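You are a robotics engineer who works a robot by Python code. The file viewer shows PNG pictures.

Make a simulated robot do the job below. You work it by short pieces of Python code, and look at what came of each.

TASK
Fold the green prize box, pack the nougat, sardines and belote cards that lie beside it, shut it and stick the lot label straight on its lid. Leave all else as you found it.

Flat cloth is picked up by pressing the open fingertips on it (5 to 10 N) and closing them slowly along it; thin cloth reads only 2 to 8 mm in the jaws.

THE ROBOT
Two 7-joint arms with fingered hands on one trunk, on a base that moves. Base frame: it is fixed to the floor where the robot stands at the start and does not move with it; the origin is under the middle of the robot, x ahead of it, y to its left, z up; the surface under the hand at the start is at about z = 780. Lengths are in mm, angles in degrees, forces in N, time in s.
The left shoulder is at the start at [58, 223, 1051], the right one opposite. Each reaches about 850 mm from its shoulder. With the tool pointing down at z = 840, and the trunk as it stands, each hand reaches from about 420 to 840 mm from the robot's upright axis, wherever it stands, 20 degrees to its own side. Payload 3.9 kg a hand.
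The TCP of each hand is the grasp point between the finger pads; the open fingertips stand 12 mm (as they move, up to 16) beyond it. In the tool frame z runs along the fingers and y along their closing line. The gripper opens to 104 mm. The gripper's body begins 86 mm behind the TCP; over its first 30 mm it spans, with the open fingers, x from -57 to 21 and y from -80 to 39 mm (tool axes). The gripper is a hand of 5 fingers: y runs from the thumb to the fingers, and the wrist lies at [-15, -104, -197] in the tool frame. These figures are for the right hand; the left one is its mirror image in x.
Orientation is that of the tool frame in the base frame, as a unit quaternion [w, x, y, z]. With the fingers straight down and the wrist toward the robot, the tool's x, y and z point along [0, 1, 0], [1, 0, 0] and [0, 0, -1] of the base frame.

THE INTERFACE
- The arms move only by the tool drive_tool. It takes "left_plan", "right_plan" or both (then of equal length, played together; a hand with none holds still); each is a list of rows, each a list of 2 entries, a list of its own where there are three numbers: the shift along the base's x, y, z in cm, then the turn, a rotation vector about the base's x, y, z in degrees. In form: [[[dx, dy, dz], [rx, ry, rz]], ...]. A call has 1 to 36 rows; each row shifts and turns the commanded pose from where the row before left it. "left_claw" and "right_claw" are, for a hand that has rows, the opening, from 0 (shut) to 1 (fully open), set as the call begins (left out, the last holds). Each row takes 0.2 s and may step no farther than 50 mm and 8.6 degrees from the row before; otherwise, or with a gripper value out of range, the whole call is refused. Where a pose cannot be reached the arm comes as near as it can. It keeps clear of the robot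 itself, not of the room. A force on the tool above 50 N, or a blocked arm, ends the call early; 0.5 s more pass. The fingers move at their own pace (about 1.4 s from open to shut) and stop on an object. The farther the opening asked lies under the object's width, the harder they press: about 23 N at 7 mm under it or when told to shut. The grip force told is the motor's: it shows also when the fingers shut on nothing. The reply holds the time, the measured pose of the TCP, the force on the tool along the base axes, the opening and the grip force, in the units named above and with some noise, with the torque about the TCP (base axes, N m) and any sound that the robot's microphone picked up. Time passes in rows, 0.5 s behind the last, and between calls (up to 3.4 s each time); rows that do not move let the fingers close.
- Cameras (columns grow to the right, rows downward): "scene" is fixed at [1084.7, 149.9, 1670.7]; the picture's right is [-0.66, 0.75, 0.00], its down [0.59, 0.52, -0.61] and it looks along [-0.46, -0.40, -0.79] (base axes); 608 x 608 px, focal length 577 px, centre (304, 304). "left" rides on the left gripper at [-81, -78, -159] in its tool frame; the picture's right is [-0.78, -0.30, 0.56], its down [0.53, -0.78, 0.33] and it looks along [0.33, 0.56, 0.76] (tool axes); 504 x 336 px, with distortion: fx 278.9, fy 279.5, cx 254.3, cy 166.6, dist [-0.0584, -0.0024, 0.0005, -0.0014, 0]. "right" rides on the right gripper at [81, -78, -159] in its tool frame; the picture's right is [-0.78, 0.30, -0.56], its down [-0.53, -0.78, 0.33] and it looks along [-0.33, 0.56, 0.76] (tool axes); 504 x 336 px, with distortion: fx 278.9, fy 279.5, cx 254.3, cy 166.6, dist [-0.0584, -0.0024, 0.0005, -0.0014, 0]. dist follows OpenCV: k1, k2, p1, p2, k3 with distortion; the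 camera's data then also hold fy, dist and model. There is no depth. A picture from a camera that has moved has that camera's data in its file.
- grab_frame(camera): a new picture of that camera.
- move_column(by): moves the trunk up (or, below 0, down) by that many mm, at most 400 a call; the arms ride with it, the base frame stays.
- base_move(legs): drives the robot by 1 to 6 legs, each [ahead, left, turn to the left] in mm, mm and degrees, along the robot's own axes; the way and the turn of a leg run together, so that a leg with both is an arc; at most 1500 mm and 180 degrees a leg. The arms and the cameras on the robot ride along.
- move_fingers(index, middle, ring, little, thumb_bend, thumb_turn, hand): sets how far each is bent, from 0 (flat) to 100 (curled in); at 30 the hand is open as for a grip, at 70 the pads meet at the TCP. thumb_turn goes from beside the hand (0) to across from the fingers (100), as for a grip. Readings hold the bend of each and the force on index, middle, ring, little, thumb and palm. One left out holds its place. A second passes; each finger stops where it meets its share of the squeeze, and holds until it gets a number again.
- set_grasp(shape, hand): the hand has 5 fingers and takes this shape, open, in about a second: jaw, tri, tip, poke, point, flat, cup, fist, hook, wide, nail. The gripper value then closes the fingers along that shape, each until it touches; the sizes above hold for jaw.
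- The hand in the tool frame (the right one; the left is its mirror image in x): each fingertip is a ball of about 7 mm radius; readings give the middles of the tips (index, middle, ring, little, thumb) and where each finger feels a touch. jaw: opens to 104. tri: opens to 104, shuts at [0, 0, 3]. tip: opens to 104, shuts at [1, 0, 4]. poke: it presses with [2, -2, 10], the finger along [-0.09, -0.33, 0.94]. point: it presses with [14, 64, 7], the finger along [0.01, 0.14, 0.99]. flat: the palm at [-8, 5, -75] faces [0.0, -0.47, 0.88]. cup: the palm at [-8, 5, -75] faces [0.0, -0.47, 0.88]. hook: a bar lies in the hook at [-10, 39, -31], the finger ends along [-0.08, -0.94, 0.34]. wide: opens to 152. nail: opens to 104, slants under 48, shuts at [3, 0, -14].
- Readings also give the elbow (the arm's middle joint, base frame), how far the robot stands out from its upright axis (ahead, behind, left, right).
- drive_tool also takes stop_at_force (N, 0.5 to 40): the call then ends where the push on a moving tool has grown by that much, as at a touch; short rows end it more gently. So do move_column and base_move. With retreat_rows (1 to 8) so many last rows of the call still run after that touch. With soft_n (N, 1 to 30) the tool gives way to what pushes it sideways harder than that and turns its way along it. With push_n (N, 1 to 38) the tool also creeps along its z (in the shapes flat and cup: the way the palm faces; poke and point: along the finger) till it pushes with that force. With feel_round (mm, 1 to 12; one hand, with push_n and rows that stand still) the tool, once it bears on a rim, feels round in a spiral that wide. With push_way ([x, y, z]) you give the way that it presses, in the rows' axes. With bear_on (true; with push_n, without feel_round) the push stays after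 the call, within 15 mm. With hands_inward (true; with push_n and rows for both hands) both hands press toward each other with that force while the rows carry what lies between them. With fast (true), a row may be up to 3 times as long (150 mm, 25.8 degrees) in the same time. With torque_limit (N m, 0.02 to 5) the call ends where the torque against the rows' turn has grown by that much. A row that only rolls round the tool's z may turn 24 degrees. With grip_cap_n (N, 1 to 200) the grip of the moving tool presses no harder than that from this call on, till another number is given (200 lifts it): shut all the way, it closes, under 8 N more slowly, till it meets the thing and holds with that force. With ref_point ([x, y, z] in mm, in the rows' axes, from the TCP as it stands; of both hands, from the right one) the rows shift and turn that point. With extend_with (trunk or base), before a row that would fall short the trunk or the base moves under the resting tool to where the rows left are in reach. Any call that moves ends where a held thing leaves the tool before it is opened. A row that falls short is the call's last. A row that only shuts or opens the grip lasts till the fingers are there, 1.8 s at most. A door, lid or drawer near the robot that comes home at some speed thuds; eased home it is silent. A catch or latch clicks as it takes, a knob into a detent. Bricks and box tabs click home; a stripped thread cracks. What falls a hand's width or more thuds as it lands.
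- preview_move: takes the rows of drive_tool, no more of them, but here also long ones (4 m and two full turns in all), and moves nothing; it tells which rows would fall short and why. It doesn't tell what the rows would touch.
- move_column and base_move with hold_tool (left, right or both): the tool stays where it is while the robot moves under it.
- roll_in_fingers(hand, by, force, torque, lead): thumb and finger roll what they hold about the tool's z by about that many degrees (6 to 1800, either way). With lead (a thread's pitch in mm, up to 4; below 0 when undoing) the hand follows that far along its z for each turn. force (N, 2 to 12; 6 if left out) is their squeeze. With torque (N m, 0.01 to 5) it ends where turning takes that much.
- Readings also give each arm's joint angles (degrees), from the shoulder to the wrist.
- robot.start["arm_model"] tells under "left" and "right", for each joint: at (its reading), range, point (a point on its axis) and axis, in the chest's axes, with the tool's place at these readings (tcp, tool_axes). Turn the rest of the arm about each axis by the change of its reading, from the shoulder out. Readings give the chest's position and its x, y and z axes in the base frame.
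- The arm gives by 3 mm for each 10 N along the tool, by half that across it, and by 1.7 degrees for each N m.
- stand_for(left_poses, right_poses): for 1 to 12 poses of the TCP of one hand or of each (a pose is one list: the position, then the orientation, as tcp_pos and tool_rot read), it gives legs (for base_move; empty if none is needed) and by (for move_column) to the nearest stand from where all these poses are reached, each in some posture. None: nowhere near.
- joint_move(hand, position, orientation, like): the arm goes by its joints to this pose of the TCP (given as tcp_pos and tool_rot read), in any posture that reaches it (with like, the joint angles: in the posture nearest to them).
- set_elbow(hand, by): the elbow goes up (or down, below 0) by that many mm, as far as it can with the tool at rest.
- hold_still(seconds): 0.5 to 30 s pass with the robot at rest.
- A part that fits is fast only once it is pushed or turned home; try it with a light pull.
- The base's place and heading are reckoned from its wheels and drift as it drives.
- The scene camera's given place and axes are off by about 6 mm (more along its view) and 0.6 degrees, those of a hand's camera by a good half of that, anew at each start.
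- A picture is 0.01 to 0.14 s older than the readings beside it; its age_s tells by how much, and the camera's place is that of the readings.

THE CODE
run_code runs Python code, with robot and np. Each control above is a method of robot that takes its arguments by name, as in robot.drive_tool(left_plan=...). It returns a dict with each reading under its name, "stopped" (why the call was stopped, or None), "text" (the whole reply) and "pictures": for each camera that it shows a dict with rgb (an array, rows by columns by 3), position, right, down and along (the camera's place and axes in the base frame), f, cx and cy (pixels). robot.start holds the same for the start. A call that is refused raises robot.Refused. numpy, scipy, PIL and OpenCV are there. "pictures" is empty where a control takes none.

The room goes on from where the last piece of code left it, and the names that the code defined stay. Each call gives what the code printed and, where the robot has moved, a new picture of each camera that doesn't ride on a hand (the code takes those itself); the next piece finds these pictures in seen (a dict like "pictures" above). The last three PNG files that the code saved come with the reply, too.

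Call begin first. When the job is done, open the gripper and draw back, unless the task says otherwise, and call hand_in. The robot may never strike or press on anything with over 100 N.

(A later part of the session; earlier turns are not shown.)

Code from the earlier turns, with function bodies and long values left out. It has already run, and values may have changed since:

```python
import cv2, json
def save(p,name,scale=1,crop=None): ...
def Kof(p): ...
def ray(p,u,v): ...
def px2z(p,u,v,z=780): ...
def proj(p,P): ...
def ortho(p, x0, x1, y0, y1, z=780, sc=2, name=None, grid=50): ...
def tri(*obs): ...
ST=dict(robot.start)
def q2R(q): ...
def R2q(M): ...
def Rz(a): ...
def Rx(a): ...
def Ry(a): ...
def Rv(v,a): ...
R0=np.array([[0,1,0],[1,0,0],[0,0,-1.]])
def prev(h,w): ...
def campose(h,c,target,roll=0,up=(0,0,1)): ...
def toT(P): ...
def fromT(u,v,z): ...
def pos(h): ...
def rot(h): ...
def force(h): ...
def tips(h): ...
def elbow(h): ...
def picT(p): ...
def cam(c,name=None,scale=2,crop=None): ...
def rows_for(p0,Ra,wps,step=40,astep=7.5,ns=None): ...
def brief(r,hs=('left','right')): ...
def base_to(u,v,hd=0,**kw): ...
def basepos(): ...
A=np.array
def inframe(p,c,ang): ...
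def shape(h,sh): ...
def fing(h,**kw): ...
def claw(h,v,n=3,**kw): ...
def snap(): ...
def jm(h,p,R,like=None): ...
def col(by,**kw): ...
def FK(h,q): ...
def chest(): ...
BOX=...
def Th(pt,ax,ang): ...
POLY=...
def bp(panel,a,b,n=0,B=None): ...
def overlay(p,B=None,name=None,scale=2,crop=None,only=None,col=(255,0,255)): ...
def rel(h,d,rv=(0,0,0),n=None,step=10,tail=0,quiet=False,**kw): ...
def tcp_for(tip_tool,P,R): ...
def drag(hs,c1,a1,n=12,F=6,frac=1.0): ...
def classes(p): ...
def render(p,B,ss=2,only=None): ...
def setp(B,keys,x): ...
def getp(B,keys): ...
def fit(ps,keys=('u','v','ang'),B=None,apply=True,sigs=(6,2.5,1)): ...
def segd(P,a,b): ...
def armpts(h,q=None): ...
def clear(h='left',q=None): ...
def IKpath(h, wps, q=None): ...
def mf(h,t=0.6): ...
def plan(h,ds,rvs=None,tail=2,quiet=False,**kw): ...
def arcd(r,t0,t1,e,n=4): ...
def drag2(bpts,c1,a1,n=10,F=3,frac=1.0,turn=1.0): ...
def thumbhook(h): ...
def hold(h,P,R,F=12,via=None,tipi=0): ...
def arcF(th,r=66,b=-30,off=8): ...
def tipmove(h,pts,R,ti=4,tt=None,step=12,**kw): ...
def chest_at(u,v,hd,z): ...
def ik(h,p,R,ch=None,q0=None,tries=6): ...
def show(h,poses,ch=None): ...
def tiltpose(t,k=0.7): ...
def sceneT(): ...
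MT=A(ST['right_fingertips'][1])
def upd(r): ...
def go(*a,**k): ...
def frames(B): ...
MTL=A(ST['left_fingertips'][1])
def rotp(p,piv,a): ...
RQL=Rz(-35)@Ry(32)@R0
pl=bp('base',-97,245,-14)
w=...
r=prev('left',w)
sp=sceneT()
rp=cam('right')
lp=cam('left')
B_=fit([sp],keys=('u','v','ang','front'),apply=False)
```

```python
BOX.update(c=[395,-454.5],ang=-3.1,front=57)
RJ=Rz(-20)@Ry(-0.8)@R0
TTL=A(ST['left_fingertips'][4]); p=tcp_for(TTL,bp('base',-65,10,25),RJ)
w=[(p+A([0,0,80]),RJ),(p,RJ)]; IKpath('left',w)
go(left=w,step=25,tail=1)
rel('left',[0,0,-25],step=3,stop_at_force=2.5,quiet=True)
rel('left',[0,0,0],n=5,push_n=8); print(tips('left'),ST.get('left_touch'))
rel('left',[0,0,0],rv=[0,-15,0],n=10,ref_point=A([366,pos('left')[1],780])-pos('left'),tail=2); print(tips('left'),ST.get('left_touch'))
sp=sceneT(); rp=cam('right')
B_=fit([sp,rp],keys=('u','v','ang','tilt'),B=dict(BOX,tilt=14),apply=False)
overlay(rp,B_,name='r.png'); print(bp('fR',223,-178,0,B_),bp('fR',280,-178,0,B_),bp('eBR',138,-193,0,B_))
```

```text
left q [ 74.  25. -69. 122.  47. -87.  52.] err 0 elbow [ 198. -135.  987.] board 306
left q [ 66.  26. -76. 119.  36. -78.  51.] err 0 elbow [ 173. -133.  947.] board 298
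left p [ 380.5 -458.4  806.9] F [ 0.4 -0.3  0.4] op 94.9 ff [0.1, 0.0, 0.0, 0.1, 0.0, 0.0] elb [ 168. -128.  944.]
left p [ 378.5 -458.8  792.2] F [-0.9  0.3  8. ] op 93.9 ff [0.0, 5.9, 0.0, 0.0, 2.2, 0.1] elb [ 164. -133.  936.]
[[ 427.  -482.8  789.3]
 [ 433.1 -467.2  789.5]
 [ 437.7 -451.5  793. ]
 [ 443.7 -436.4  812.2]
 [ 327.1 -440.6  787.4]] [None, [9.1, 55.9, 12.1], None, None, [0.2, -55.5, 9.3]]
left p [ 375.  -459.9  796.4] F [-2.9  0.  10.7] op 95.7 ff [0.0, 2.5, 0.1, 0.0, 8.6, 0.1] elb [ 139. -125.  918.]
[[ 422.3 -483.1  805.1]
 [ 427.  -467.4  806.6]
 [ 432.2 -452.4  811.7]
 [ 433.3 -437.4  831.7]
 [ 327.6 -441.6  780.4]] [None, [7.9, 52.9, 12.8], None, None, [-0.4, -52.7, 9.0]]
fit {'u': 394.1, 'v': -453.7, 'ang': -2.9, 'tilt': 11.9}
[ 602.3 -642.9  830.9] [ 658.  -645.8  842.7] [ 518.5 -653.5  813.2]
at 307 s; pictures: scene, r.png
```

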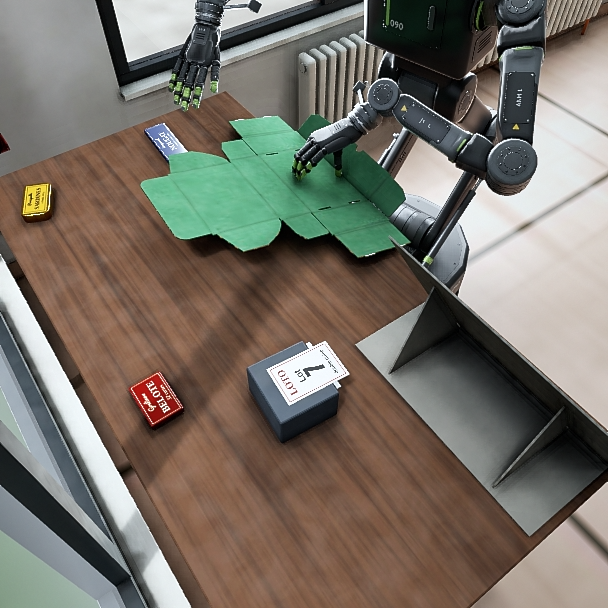

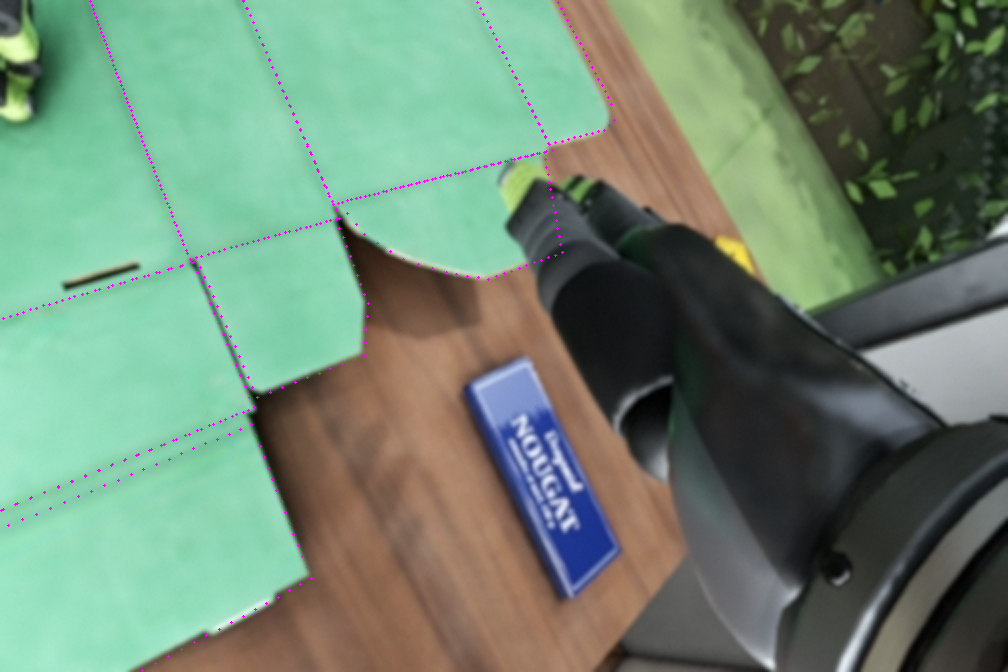

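```python
rel('left',[0,0,0],rv=[0,-5,0],n=4,ref_point=A([366,pos('left')[1],780])-pos('left'),tail=1)
RS=Rz(84)@Ry(-12)@R0
w=[(tcp_for(MT,[620,-690,910],Rz(60)@Ry(-5)@R0),Rz(60)@Ry(-5)@R0)]+[(tcp_for(MT,p,RS),RS) for p in ([628,-675,870],[628,-668,815],[628,-597,812])]
r=prev('right',w)
if 'every row' in r['text']:
    go(right=w,step=22,tail=1); print(tips('right'),ST.get('right_touch'))
    sp=sceneT(); rp=cam('right')
    B_=fit([sp],keys=('u','v','ang','tilt'),B=dict(BOX,tilt=16),apply=False)
    overlay(rp,B_,name='r.png')
```

```text
left p [ 372.7 -458.5  797.8] F [-3.6  1.5 10.1] op 95.5 ff [0.6, 2.1, 0.1, 0.1, 8.1, 0.0] elb [ 123. -121.  903.]
every row is in reach
right fingertips at the last pose, as now bent (base frame): [[448.0, -727.0, 816.0], [473.0, -724.0, 813.0], [491.0, -741.0, 817.0], [504.0, -770.0, 824.0], [408.0, -758.0, 831.0]]
right p [ 604.8 -694.7  773.9] F [ 1.2 -0.4 -0.6] op 0.1 ff [0.1, 0.1, 0.0, 0.0, 0.1, 0.1] elb [ 321. -934.  990.]
[[ 603.1 -604.5  817.2]
 [ 626.2 -596.9  814.7]
 [ 647.2 -609.3  818. ]
 [ 665.8 -633.8  824.8]
 [ 569.3 -644.   832.4]] None
fit {'u': 394.3, 'v': -456.9, 'ang': -3.2, 'tilt': 17.8}
at 313 s; pictures: scene, r.png
```

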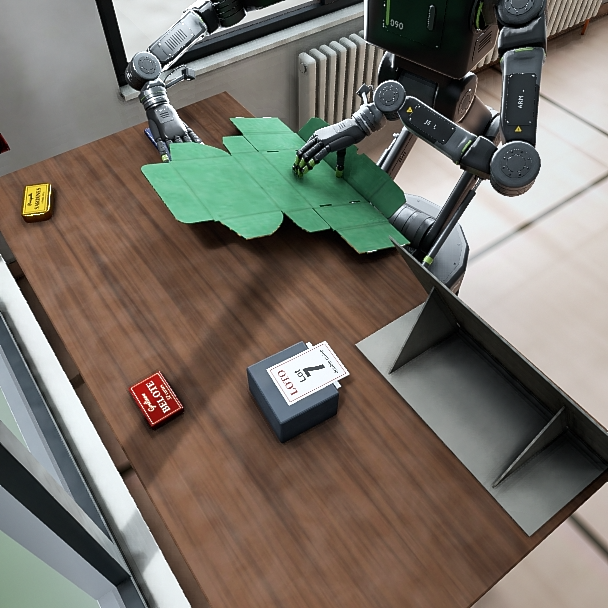

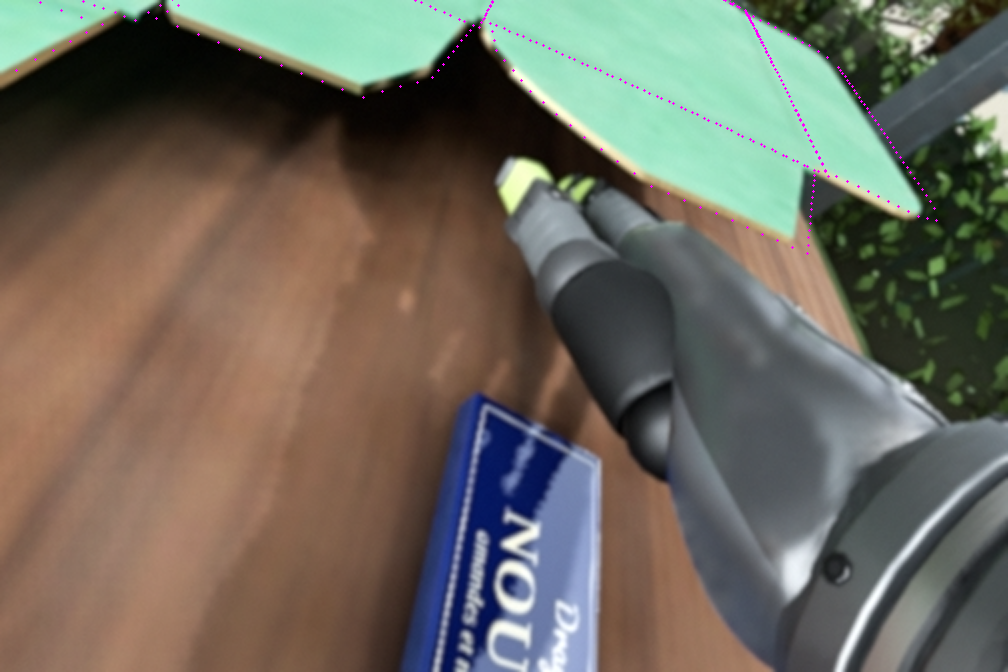

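```python
rel('left',[0,0,0],rv=[0,22,0],n=12,ref_point=A([366,pos('left')[1],780])-pos('left'),tail=1); print(ST.get('left_touch'))
rel('left',[0,0,0],n=5,push_n=18,push_way=[0,0,-1],bear_on=True); print(tips('left'),force('right'),ST.get('right_touch'))
BOX.update(c=[394.5,-455],ang=-3.1,tilt=0)
IT=A(ST['right_fingertips'][0])
def backarc(phi,r=138,b=-135): return bp('base',79+r*np.cos(np.radians(phi)),b,r*np.sin(np.radians(phi)))
def RSa(phi): return Rz(84+min(phi-15,60)/60*10)@Ry(-12)@R0
for ph in ([22,30,38],[46,55]):
    tipmove('right',[backarc(x) for x in ph],[RSa(x) for x in ph],tt=IT,step=10,tail=1); print(ph[-1],mf('right'),ST.get('right_touch'),force('left'))
sp=sceneT(); rp=cam('right')
B_=fit([sp],keys=('u','v','ang','back','lid'),B=dict(BOX,back=55),apply=False)
overlay(rp,B_,name='r.png'); overlay(sp,B_,name='s.png',scale=3,crop=(100,60,450,330)); None
```

```text
left p [ 380.4 -459.2  796.4] F [-2.3  0.6  5. ] op 93.6 ff [0.0, 4.9, 0.0, 0.0, 0.0, 0.0] elb [ 164. -132.  939.]
STOPPED: stopped in row 13 (left hand): the held thing left the tool; the commanded pose is now the measured one
  >> right_touch: [[13.8, 72.1, -64.1], -, -, -, -]
  >> stopped in row 13 (left hand): the held thing left the tool; the commanded pose is now the measured one
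[None, [11.6, 54.6, 12.3], None, None, None]
left p [ 380.1 -459.7  792.5] F [-3.7  3.2 16.9] op 91.1 ff [0.0, 13.9, 0.1, 0.0, 3.6, 0.0] elb [ 162. -131.  937.]
  >> right_touch: [-, [-8.2, 76.1, -58.2], -, -, -]
[[ 428.7 -483.   789.9]
 [ 433.6 -467.5  791.3]
 [ 439.3 -452.3  793.1]
 [ 445.3 -437.1  812.2]
 [ 327.  -440.6  789.7]] [ 1.1 -0.  -1.2] [None, [-8.2, 76.1, -58.2], None, None, None]
38 [ 1.1 -3.2 -2.9] [[18.0, 102.2, -34.7], None, None, None, None] [-3.6  3.2 16.7]
55 [ 1.3 -2.  -1.7] [[16.1, 102.0, -24.5], None, None, None, None] [-1.4  0.9 18. ]
fit {'u': 387.6, 'v': -457.9, 'ang': -6.4, 'back': 56.6, 'lid': -1.0}
at 323 s; pictures: scene, r.png, s.png
```

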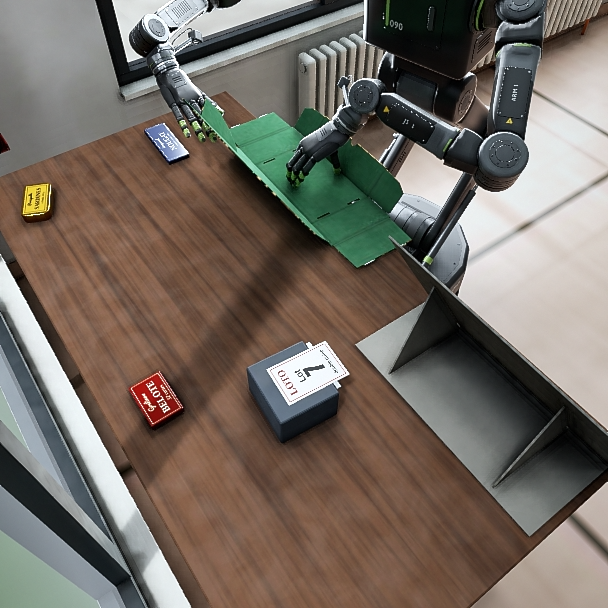

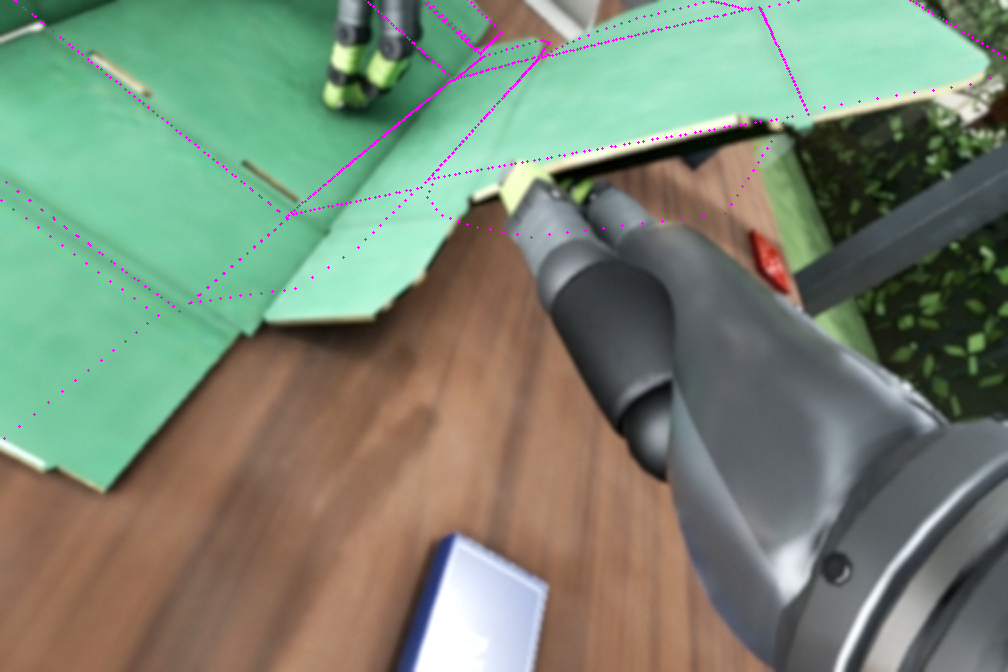

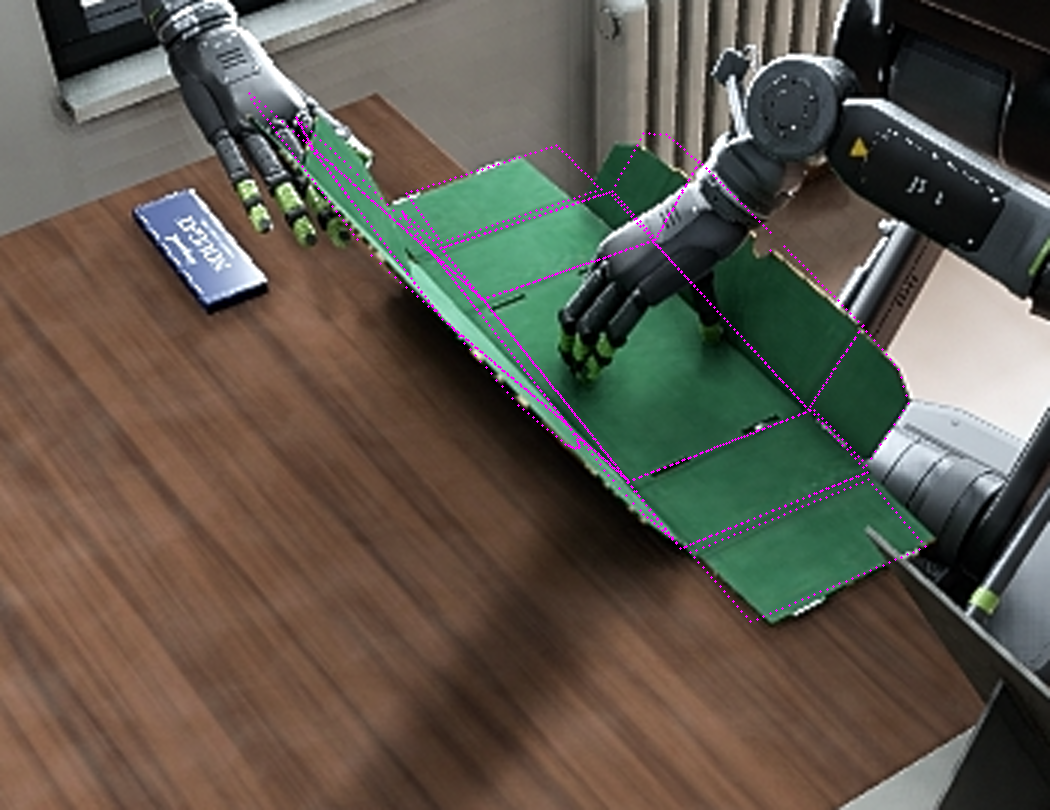

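```python
fing('right',thumb_bend=0,thumb_turn=0); fing('right',thumb_bend=0,thumb_turn=0); print(ST['right_fingertips'])
tipmove('right',[backarc(50,b=-120),backarc(50,b=-102)],RSa(60),tt=IT,step=8,tail=1); print(mf('right'),ST.get('right_touch'))
for ph in ([58,66,74],[82,90]):
    tipmove('right',[backarc(x,b=-102) for x in ph],[RSa(x) for x in ph],tt=IT,step=10,tail=1); print(ph[-1],mf('right'),ST.get('right_touch'),force('left'))
sp=sceneT(); rp=cam('right')
B_=fit([sp],keys=('back','lid','fR'),B=dict(BOX,back=90,fR=15),apply=False)
overlay(rp,B_,name='r.png'); overlay(sp,B_,name='s.png',scale=3,crop=(100,30,450,300)); overlay(cam('left'),B_,name='l.png'); None
```

```text
[[12.3, 95.9, -24.1], [-10.1, 106.9, -19.0], [-33.2, 96.6, -24.3], [-54.2, 76.2, -35.7], [107.3, -44.7, -89.6]]
[ 1.6 -1.1 -0.7] [[19.2, 90.3, -42.1], None, None, None, None]
74 [ 1.2 -0.8 -0.6] [[18.0, 96.1, -29.9], None, None, None, None] [ 2.1 -0.  18.4]
90 [ 1.8  0.3 -0.4] [[18.1, 98.3, -24.9], None, None, None, None] [ 2.4 -0.1 16.4]
fit {'back': 85.3, 'lid': 14.9, 'fR': -20.3}
at 332 s; pictures: scene, r.png, s.png, l.png
```

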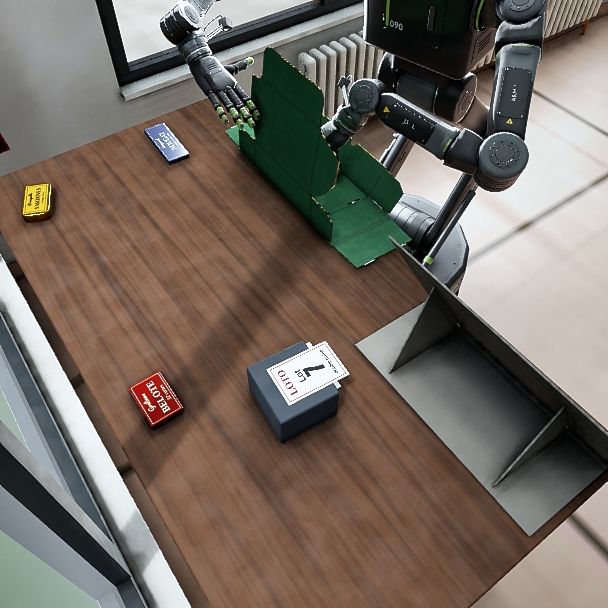

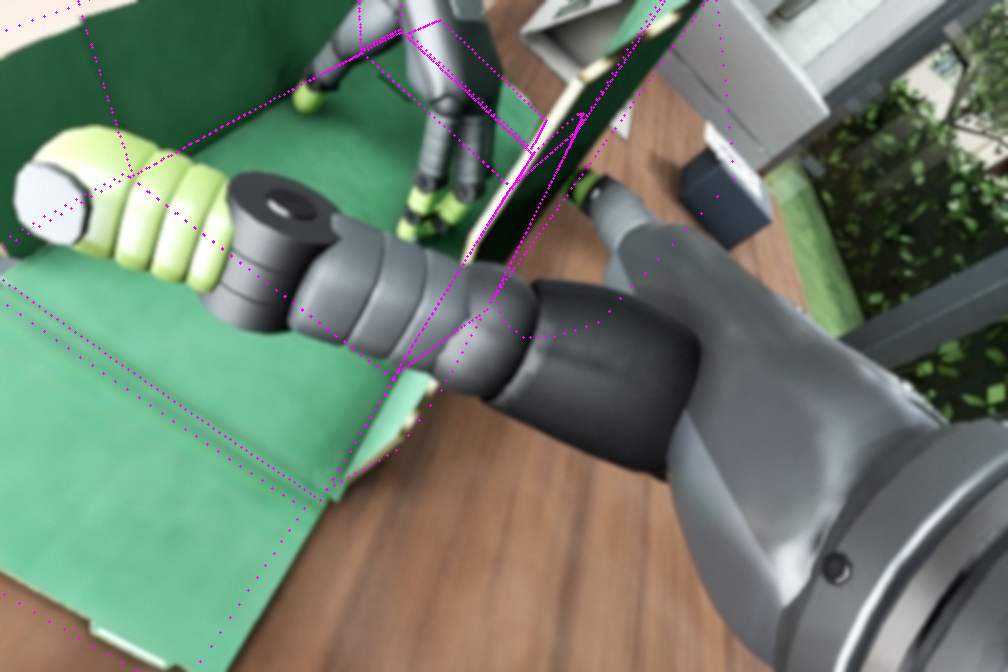

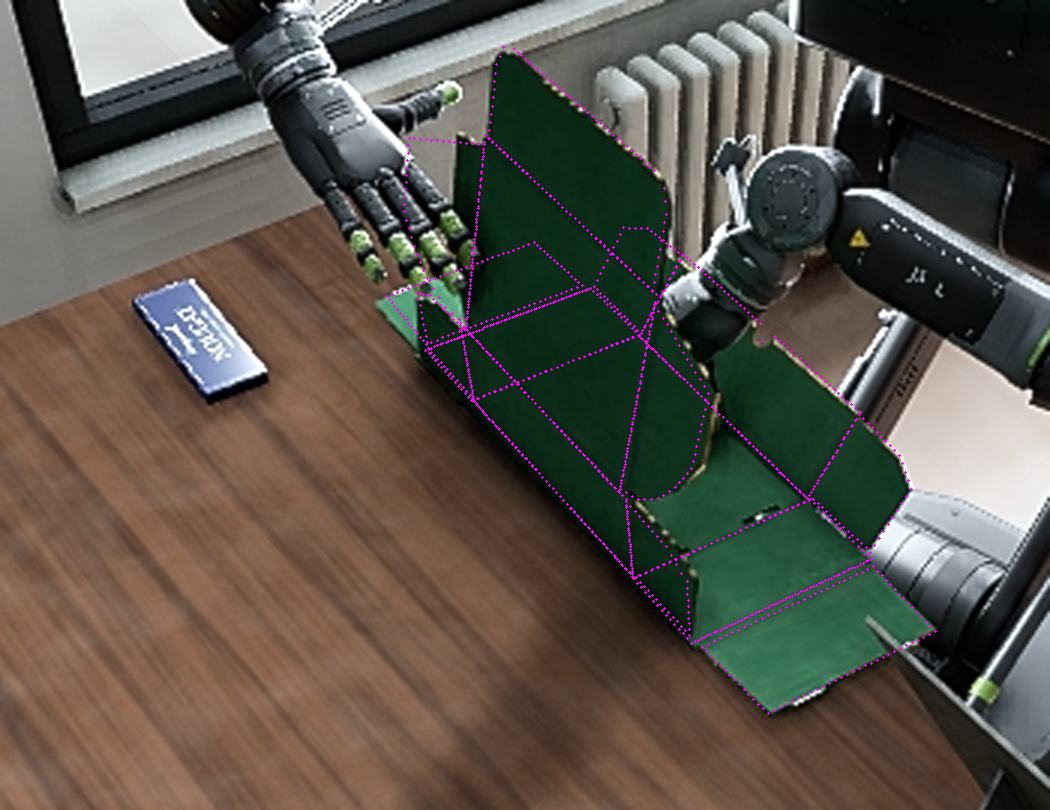

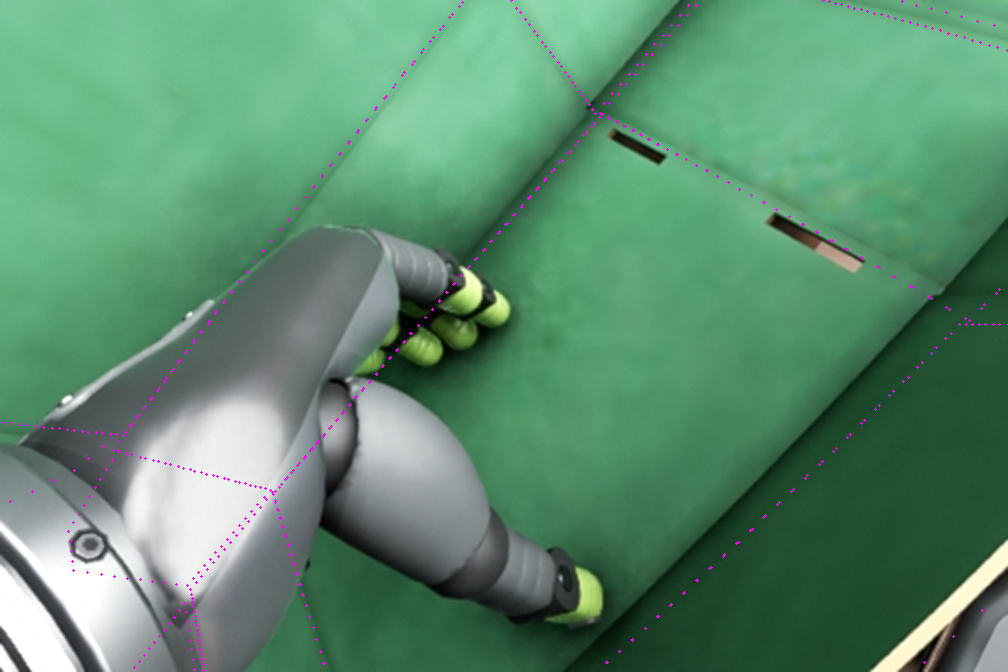

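```python
tipmove('right',[backarc(x,b=-102) for x in (80,70,60,50,44)],[RSa(x) for x in (80,70,60,60,60)],tt=IT,step=10,tail=1); print(mf('right'),ST.get('right_touch'))
from matplotlib.path import Path as MPath
```

```text
[-0.   0.5  0.2] None
Traceback (most recent call last):
  File "code61", line 3, in <module>
    from matplotlib.path import Path as MPath
ModuleNotFoundError: No module named 'matplotlib'
at 336 s; pictures: scene
```

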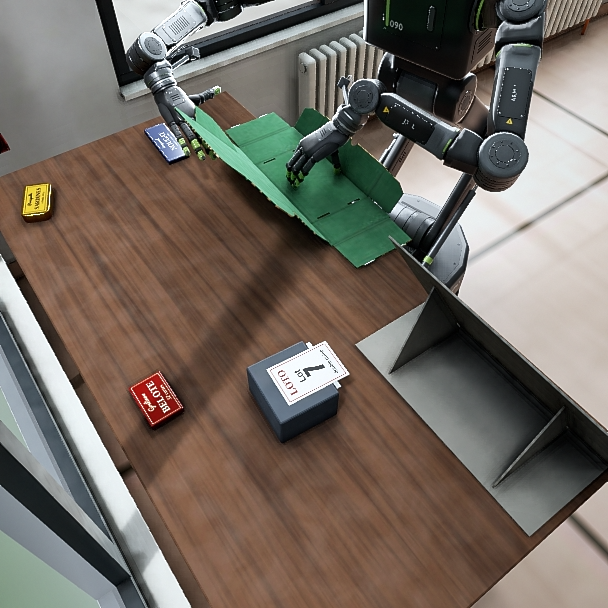

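```python
SAMP={}
for k,pl in POLY.items():
    P=A(pl,float); lo=P.min(0); hi=P.max(0)
    G=A([[a,b] for a in np.arange(lo[0]+1,hi[0],8) for b in np.arange(lo[1]+1,hi[1],8)])
    ins=[cv2.pointPolygonTest(P.astype(np.float32),(float(a),float(b)),False)>=0 for a,b in G]
    Pc=np.vstack([P,P[:1]]); E=np.vstack([np.linspace(Pc[i],Pc[i+1],max(2,int(np.linalg.norm(Pc[i+1]-Pc[i])/4))) for i in range(len(P))])
    Q=np.vstack([G[ins],E]); SAMP[k]=np.c_[Q,np.zeros(len(Q)),np.ones(len(Q))]
MCP=A([[6,22,-80],[-12,24,-80],[-29,20,-81],[-45,13,-84.]])
def handcaps(h,p,R,ft=None):
    m=A([1,1,1.]) if h=='right' else A([-1,1,1.]); ft=A(ST[h+'_fingertips'] if ft is None else ft)*m
    W=A([-15,-104,-197.]); W2=A([-15,-58,-135.]); C=[('wrist',W,W,46),('cuff',W,W2,35),('cam',A([81,-78,-159.]),A([75,-85,-172.]),20),('bracket',A([75,-85,-172.]),A([10,-90,-178.]),10)]
    for i in range(4):
        C.append(('palm%d'%i,W2+A([18-12*i,8,8]),MCP[i],13))
        d=ft[i]-MCP[i]; L=np.linalg.norm(d); Lf=[92,99,95,78][i]; n=A([0,d[2],-d[1]]); n/=np.linalg.norm(n)
        k=MCP[i]+d*0.5+n*np.sqrt(max(0,Lf**2-L**2))*0.42
        C.append(('f%da'%i,MCP[i],k,9)); C.append(('f%db'%i,k,ft[i],7.5))
    T0=A([4,-38,-100.]); d=ft[4]-T0; C.append(('th_a',T0,T0+d*0.45,15)); C.append(('th_b',T0+d*0.45,ft[4],9))
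    return [(n,p+R@(a*m),p+R@(b*m),r) for n,a,b,r in C]
def gaps(h,p,R,B,skip=(),ft=None,lim=15,table=True):
    F=frames(B); out=[]; caps=handcaps(h,A(p,float),R,ft)
    for k in POLY:
        if k in skip: continue
        P=(SAMP[k]@F[k].T)[:,:3]; best=min(((segd(P,a,b+1e-6)-r-1,n) for n,a,b,r in caps))
        if best[0]<lim: out.append((k,best[1],round(best[0])))
    if table:
        for n,a,b,r in caps:
            for q in (a,b):
                if q[0]>366-r and q[2]-r<780+lim-10: out.append(('table',n,round(q[2]-r-780))); break
    return out
sp=sceneT(); rp=cam('right')
B_=fit([sp,rp],keys=('back','lid','fR'),B=dict(BOX,back=55,lid=0,fR=15),apply=False)
overlay(rp,B_,name='r.png'); overlay(sp,B_,name='s.png',scale=3,crop=(100,30,450,300))
FLATL=A([[-10.7,91.9,-19.3],[11.6,103.9,-18.0],[32.2,93.1,-19.1],[52.7,70.9,-31.1],[-46.7,54.3,-48.1]])
Bo=dict(BOX,back=130,lid=5,fR=15)
for yaw,pit in ((-10,5),(-20,0),(-40,0),(-55,-10),(-70,-15),(-80,-15)):
    R_=Rz(yaw)@Ry(pit)@R0; p=tcp_for(FLATL[1],bp('base',0,-20,8),R_); print(yaw,pit,gaps('left',p,R_,Bo,skip=('base',),ft=FLATL,lim=25,table=False))
```

```text
fit {'back': 51.1, 'lid': 1.1, 'fR': 15.0}
-10 5 [('front', 'th_a', 6), ('tuck', 'wrist', 15)]
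-20 0 [('front', 'th_a', -5)]
-40 0 [('front', 'th_a', 0), ('tuck', 'wrist', 1)]
-55 -10 [('front', 'th_a', -5), ('eFL', 'cuff', -2)]
-70 -15 [('front', 'th_b', 6), ('lid', 'palm3', 22), ('eFL', 'th_a', 13), ('fL', 'wrist', 4)]
-80 -15 [('front', 'th_b', 12), ('back', 'palm3', 9), ('lid', 'palm3', 8), ('eFL', 'cam', 21), ('eBL', 'palm3', 17), ('fL', 'cuff', -10)]
at 336 s; pictures: r.png, s.png
```

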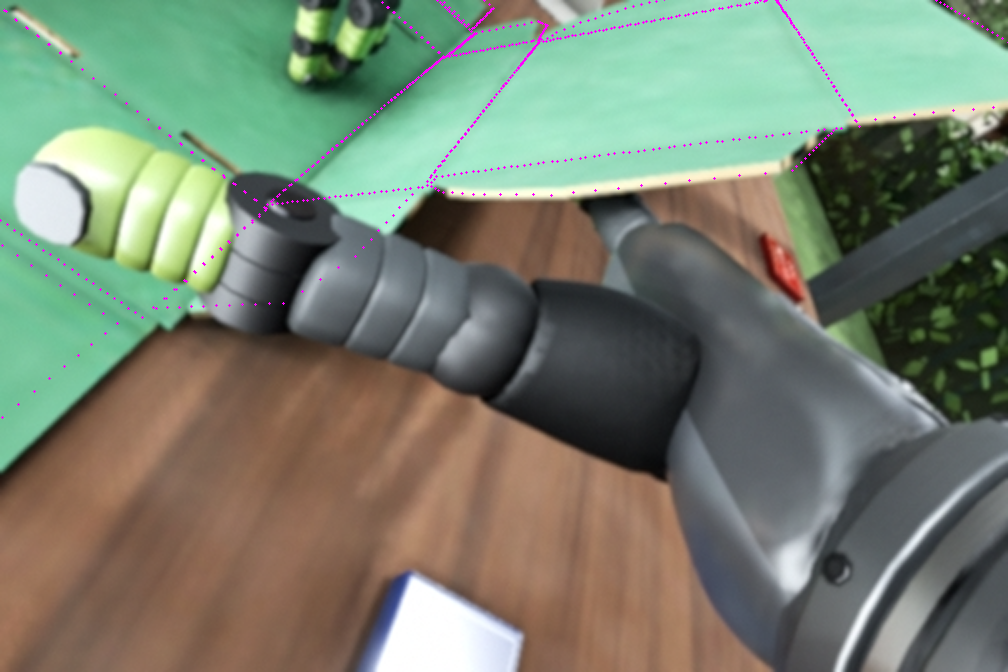

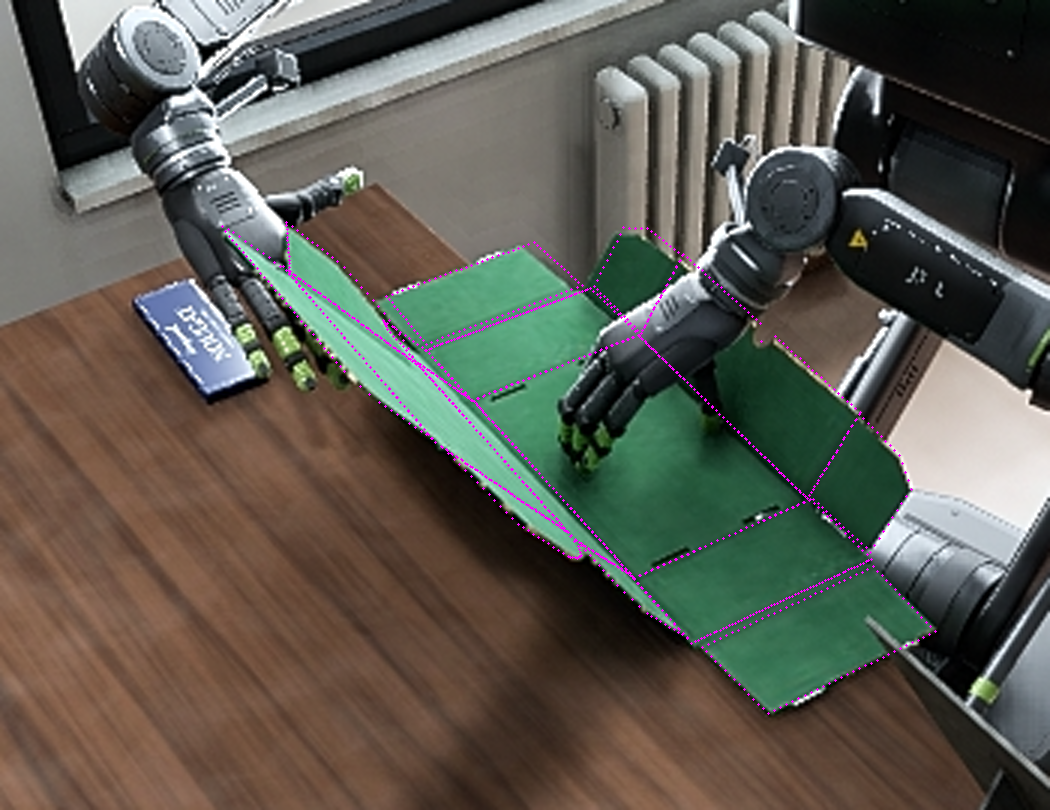

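```python
BOX.update(back=51,lid=1,fR=15)
go(left=[(pos('left')+A([10,0,40]),None),(pos('left')+A([0,10,110]),Rz(-15)@R0)],step=20,quiet=True)
shape('left','flat'); 
RHf=Rz(-14)@Ry(6)@R0; MTL=A(ST['left_fingertips'][1]); print(ST['left_fingertips'])
p=tcp_for(MTL,bp('base',0,-35,8),RHf); r=prev('left',[(p+A([20,0,60]),RHf),(p,RHf)])
if 'every row' in r['text']:
    hold('left',bp('base',0,-35),RHf,F=18,via=[(p+A([20,0,60]),RHf)],tipi=1); print(ST.get('left_touch'),ST['left_joint angles'])
    B_=fit([sceneT()],apply=False); overlay(cam('left'),name='l.png')
```

```text
off target left [-3.2  0.9 -9.8] 1.5
[[-10.0, 91.5, -19.6], [10.9, 104.1, -17.3], [32.3, 92.0, -18.9], [54.0, 73.2, -31.4], [-45.7, 53.7, -45.8]]
every row is in reach
left fingertips at the last pose, as now bent (base frame): [[248.0, -580.0, 793.0], [269.0, -566.0, 789.0], [268.0, -542.0, 792.0], [262.0, -514.0, 807.0], [201.0, -595.0, 823.0]]
left p [ 287.5 -474.5  769.8] F [-3.2  1.9 11.9] op 96.1 ff [0.0, 10.3, 0.9, 0.1, 0.0, 0.0] elb [ 156. -142.  915.]
hold tip [ 398.5 -490.4  787.1] board 298
[None, [10.3, 110.0, -19.6], [33.0, 98.6, -19.4], None, None] [59.1, 25.6, -83.2, 131.0, 26.3, -91.0, 66.6]
fit {'u': 396.1, 'v': -456.9, 'ang': -2.6}
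at 344 s; pictures: scene, l.png
```

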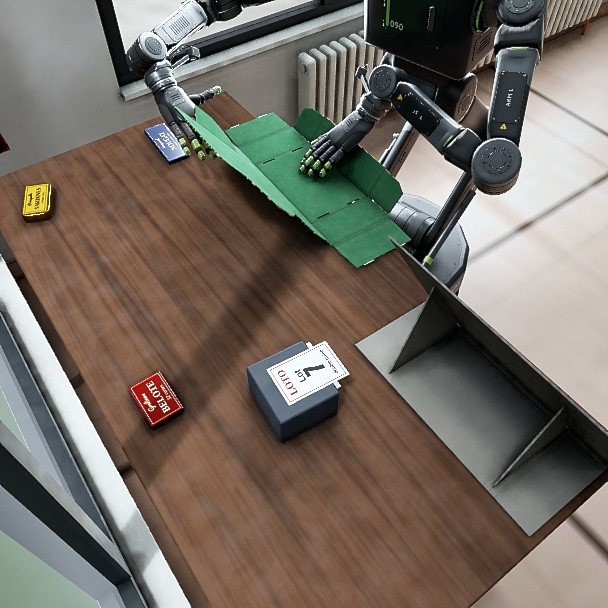

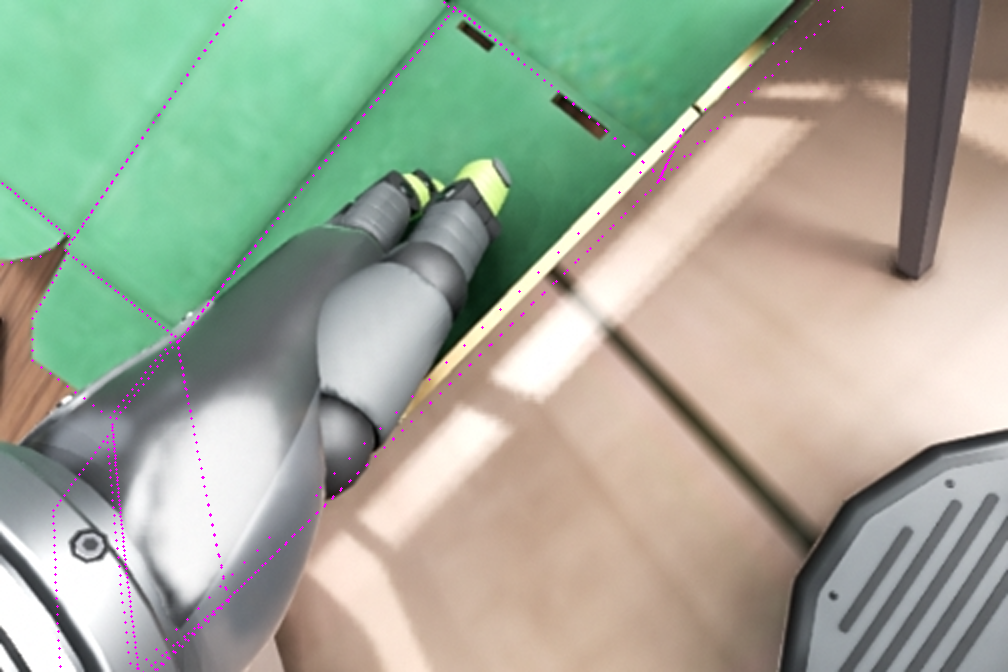

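```python
BOX.update(c=[395.5,-456],ang=-2.8)
tipmove('right',[backarc(x,b=-100) for x in (55,65,75,82)],[RSa(x) for x in (60,65,75,82)],tt=IT,step=10,tail=1); print(mf('right'),force('left'))
RB=RSa(90)
def backtip(th,r=66,b=-95,off=9): return bp('back',79+r,b,-off,dict(BOX,back=th))
tipmove('right',[backtip(86,120),backtip(86,95),backtip(86,66)],RB,tt=IT,step=10,tail=1); print(mf('right'),force('left'),ST.get('right_touch'))
for ths in ((93,100),(108,116)):
    tipmove('right',[backtip(t) for t in ths],RB,tt=IT,step=5,tail=1); print(ths,mf('right'),force('left'),ST.get('right_touch'),ST.get('left_touch'))
sp=sceneT(); rp=cam('right')
B_=fit([sp],keys=('back','lid','u','ang'),B=dict(BOX,back=114,lid=2),apply=False)
overlay(rp,B_,name='r.png'); overlay(sp,B_,name='s.png',scale=3,crop=(130,30,480,300)); None
```

```text
[ 0.8  0.3 -0.5] [-0.1  0.1 17.5]
[ 1.5 -0.4  0.8] [ 1.1  0.9 18.7] [[16.8, 101.6, -31.5], None, None, None, None]
(93, 100) [ 2.3 -1.   0.7] [ 1.3 -0.2 19.5] [[16.6, 105.1, -27.1], None, None, None, None] [None, [11.2, 106.1, -15.7], None, None, None]
(108, 116) [ 2.6  0.1 -0.1] [ 1.3  0.1 19.5] [[15.1, 101.9, -25.4], None, None, None, None] [None, [11.0, 105.7, -15.8], None, None, None]
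fit {'back': 118.4, 'lid': -3.4, 'u': 401.6, 'ang': -1.2}
at 354 s; pictures: scene, r.png, s.png
```

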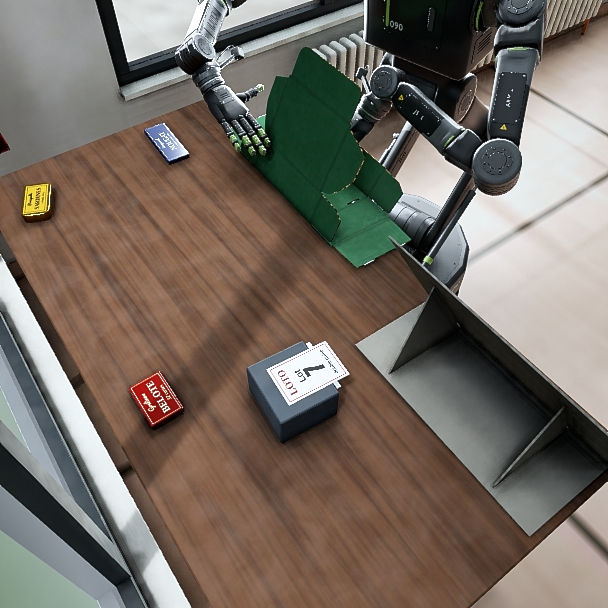

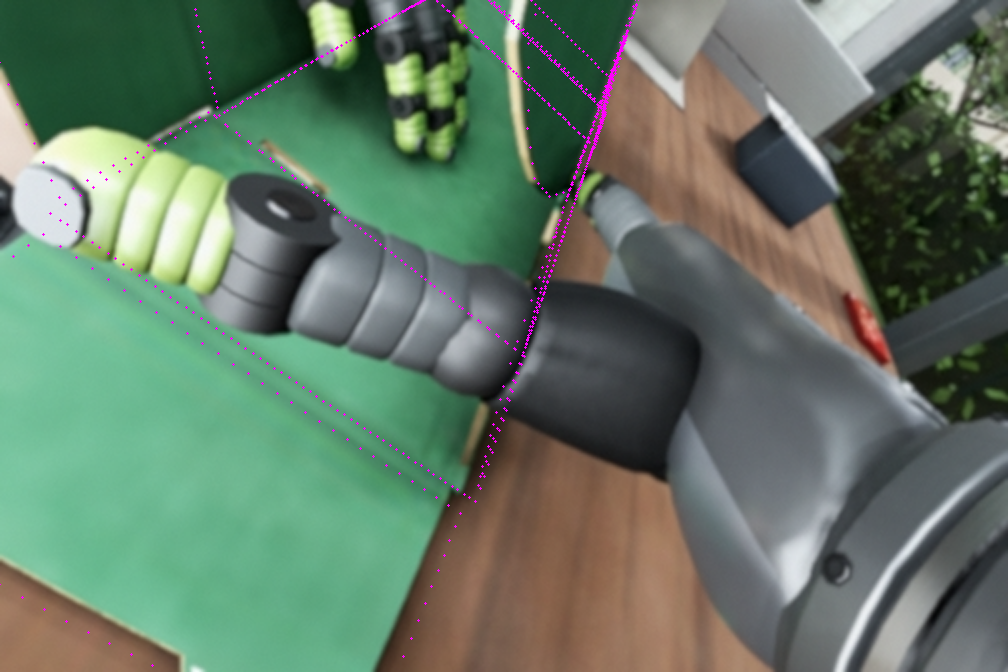

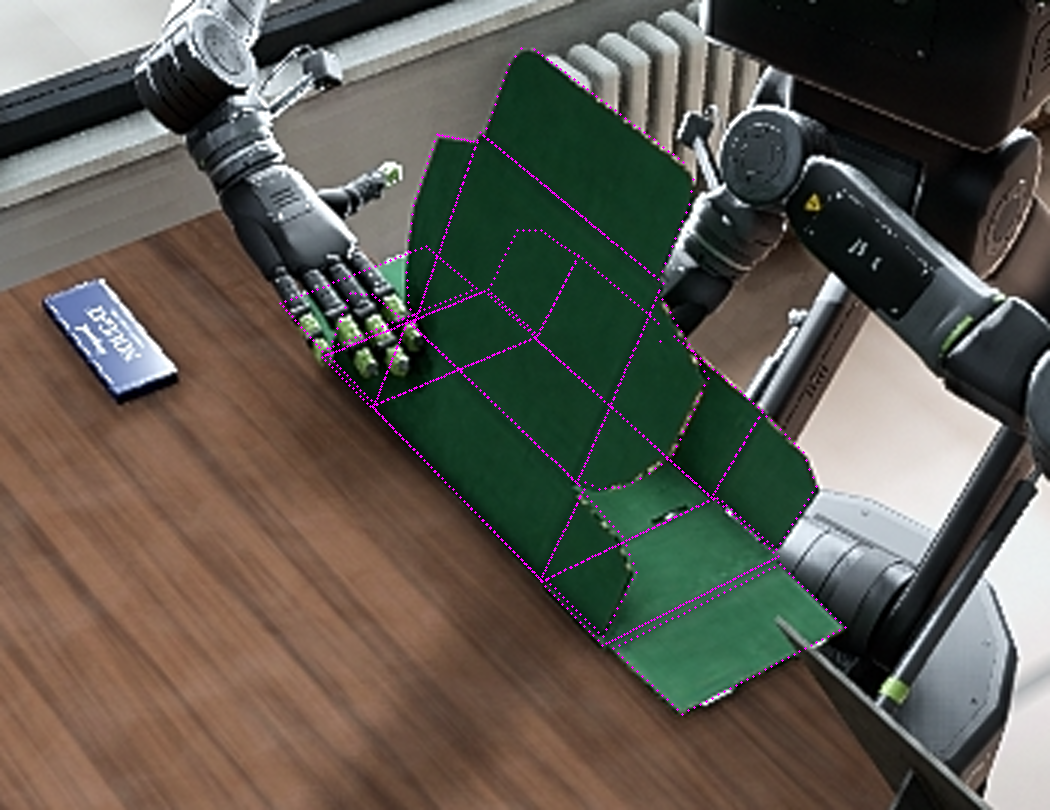

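```python
fit([sp],keys=('back',),B=dict(BOX,back=114,lid=1),apply=False)
def bendback(th):
    tipmove('right',[backtip(t) for t in np.linspace(max(th-25,95),th,4)[1:]],RB,tt=IT,step=5,tail=2); print(mf('right'),ST.get('right_touch'),ST.get('left_touch'))
    fit([sceneT()],keys=('back',),B=dict(BOX,back=th,lid=1),apply=False)
    tipmove('right',[backtip(t) for t in np.linspace(th,72,8)[1:]],RB,tt=IT,step=6,tail=3); print(mf('right'),ST.get('right_touch'))
    sp=sceneT(); rp=cam('right')
    B_=fit([sp],keys=('back','lid'),B=dict(BOX,back=88,lid=1),apply=False)
    overlay(rp,B_,name='r.png'); overlay(sp,B_,name='s.png',scale=3,crop=(130,30,480,300)); overlay(cam('left'),B_,name='l.png'); return B_
tipmove('right',[backtip(121)],RB,tt=IT,step=5)
B_=bendback(126.0) if False else None
tipmove('right',[backtip(126)],RB,tt=IT,step=5,tail=2); print(mf('right'),ST.get('right_touch'),ST.get('left_touch'))
fit([sceneT()],keys=('back',),B=dict(BOX,back=124,lid=1),apply=False)
tipmove('right',[backtip(t) for t in np.linspace(126,72,8)[1:]],RB,tt=IT,step=6,tail=3); print(mf('right'),ST.get('right_touch'))
sp=sceneT(); rp=cam('right')
B_=fit([sp],keys=('back','lid'),B=dict(BOX,back=88,lid=1),apply=False)
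overlay(rp,B_,name='r.png'); overlay(sp,B_,name='s.png',scale=3,crop=(130,30,480,300)); overlay(cam('left'),B_,name='l.png'); None
```

```text
fit {'back': 113.8}
[ 2.7 -1.   0.5] [[14.5, 99.0, -25.9], None, None, None, None] [None, [10.8, 105.6, -15.5], None, None, None]
fit {'back': 123.4}
[-0.3  0.4 -0. ] None
fit {'back': 84.5, 'lid': 5.8}
at 361 s; pictures: scene, r.png, s.png, l.png
```

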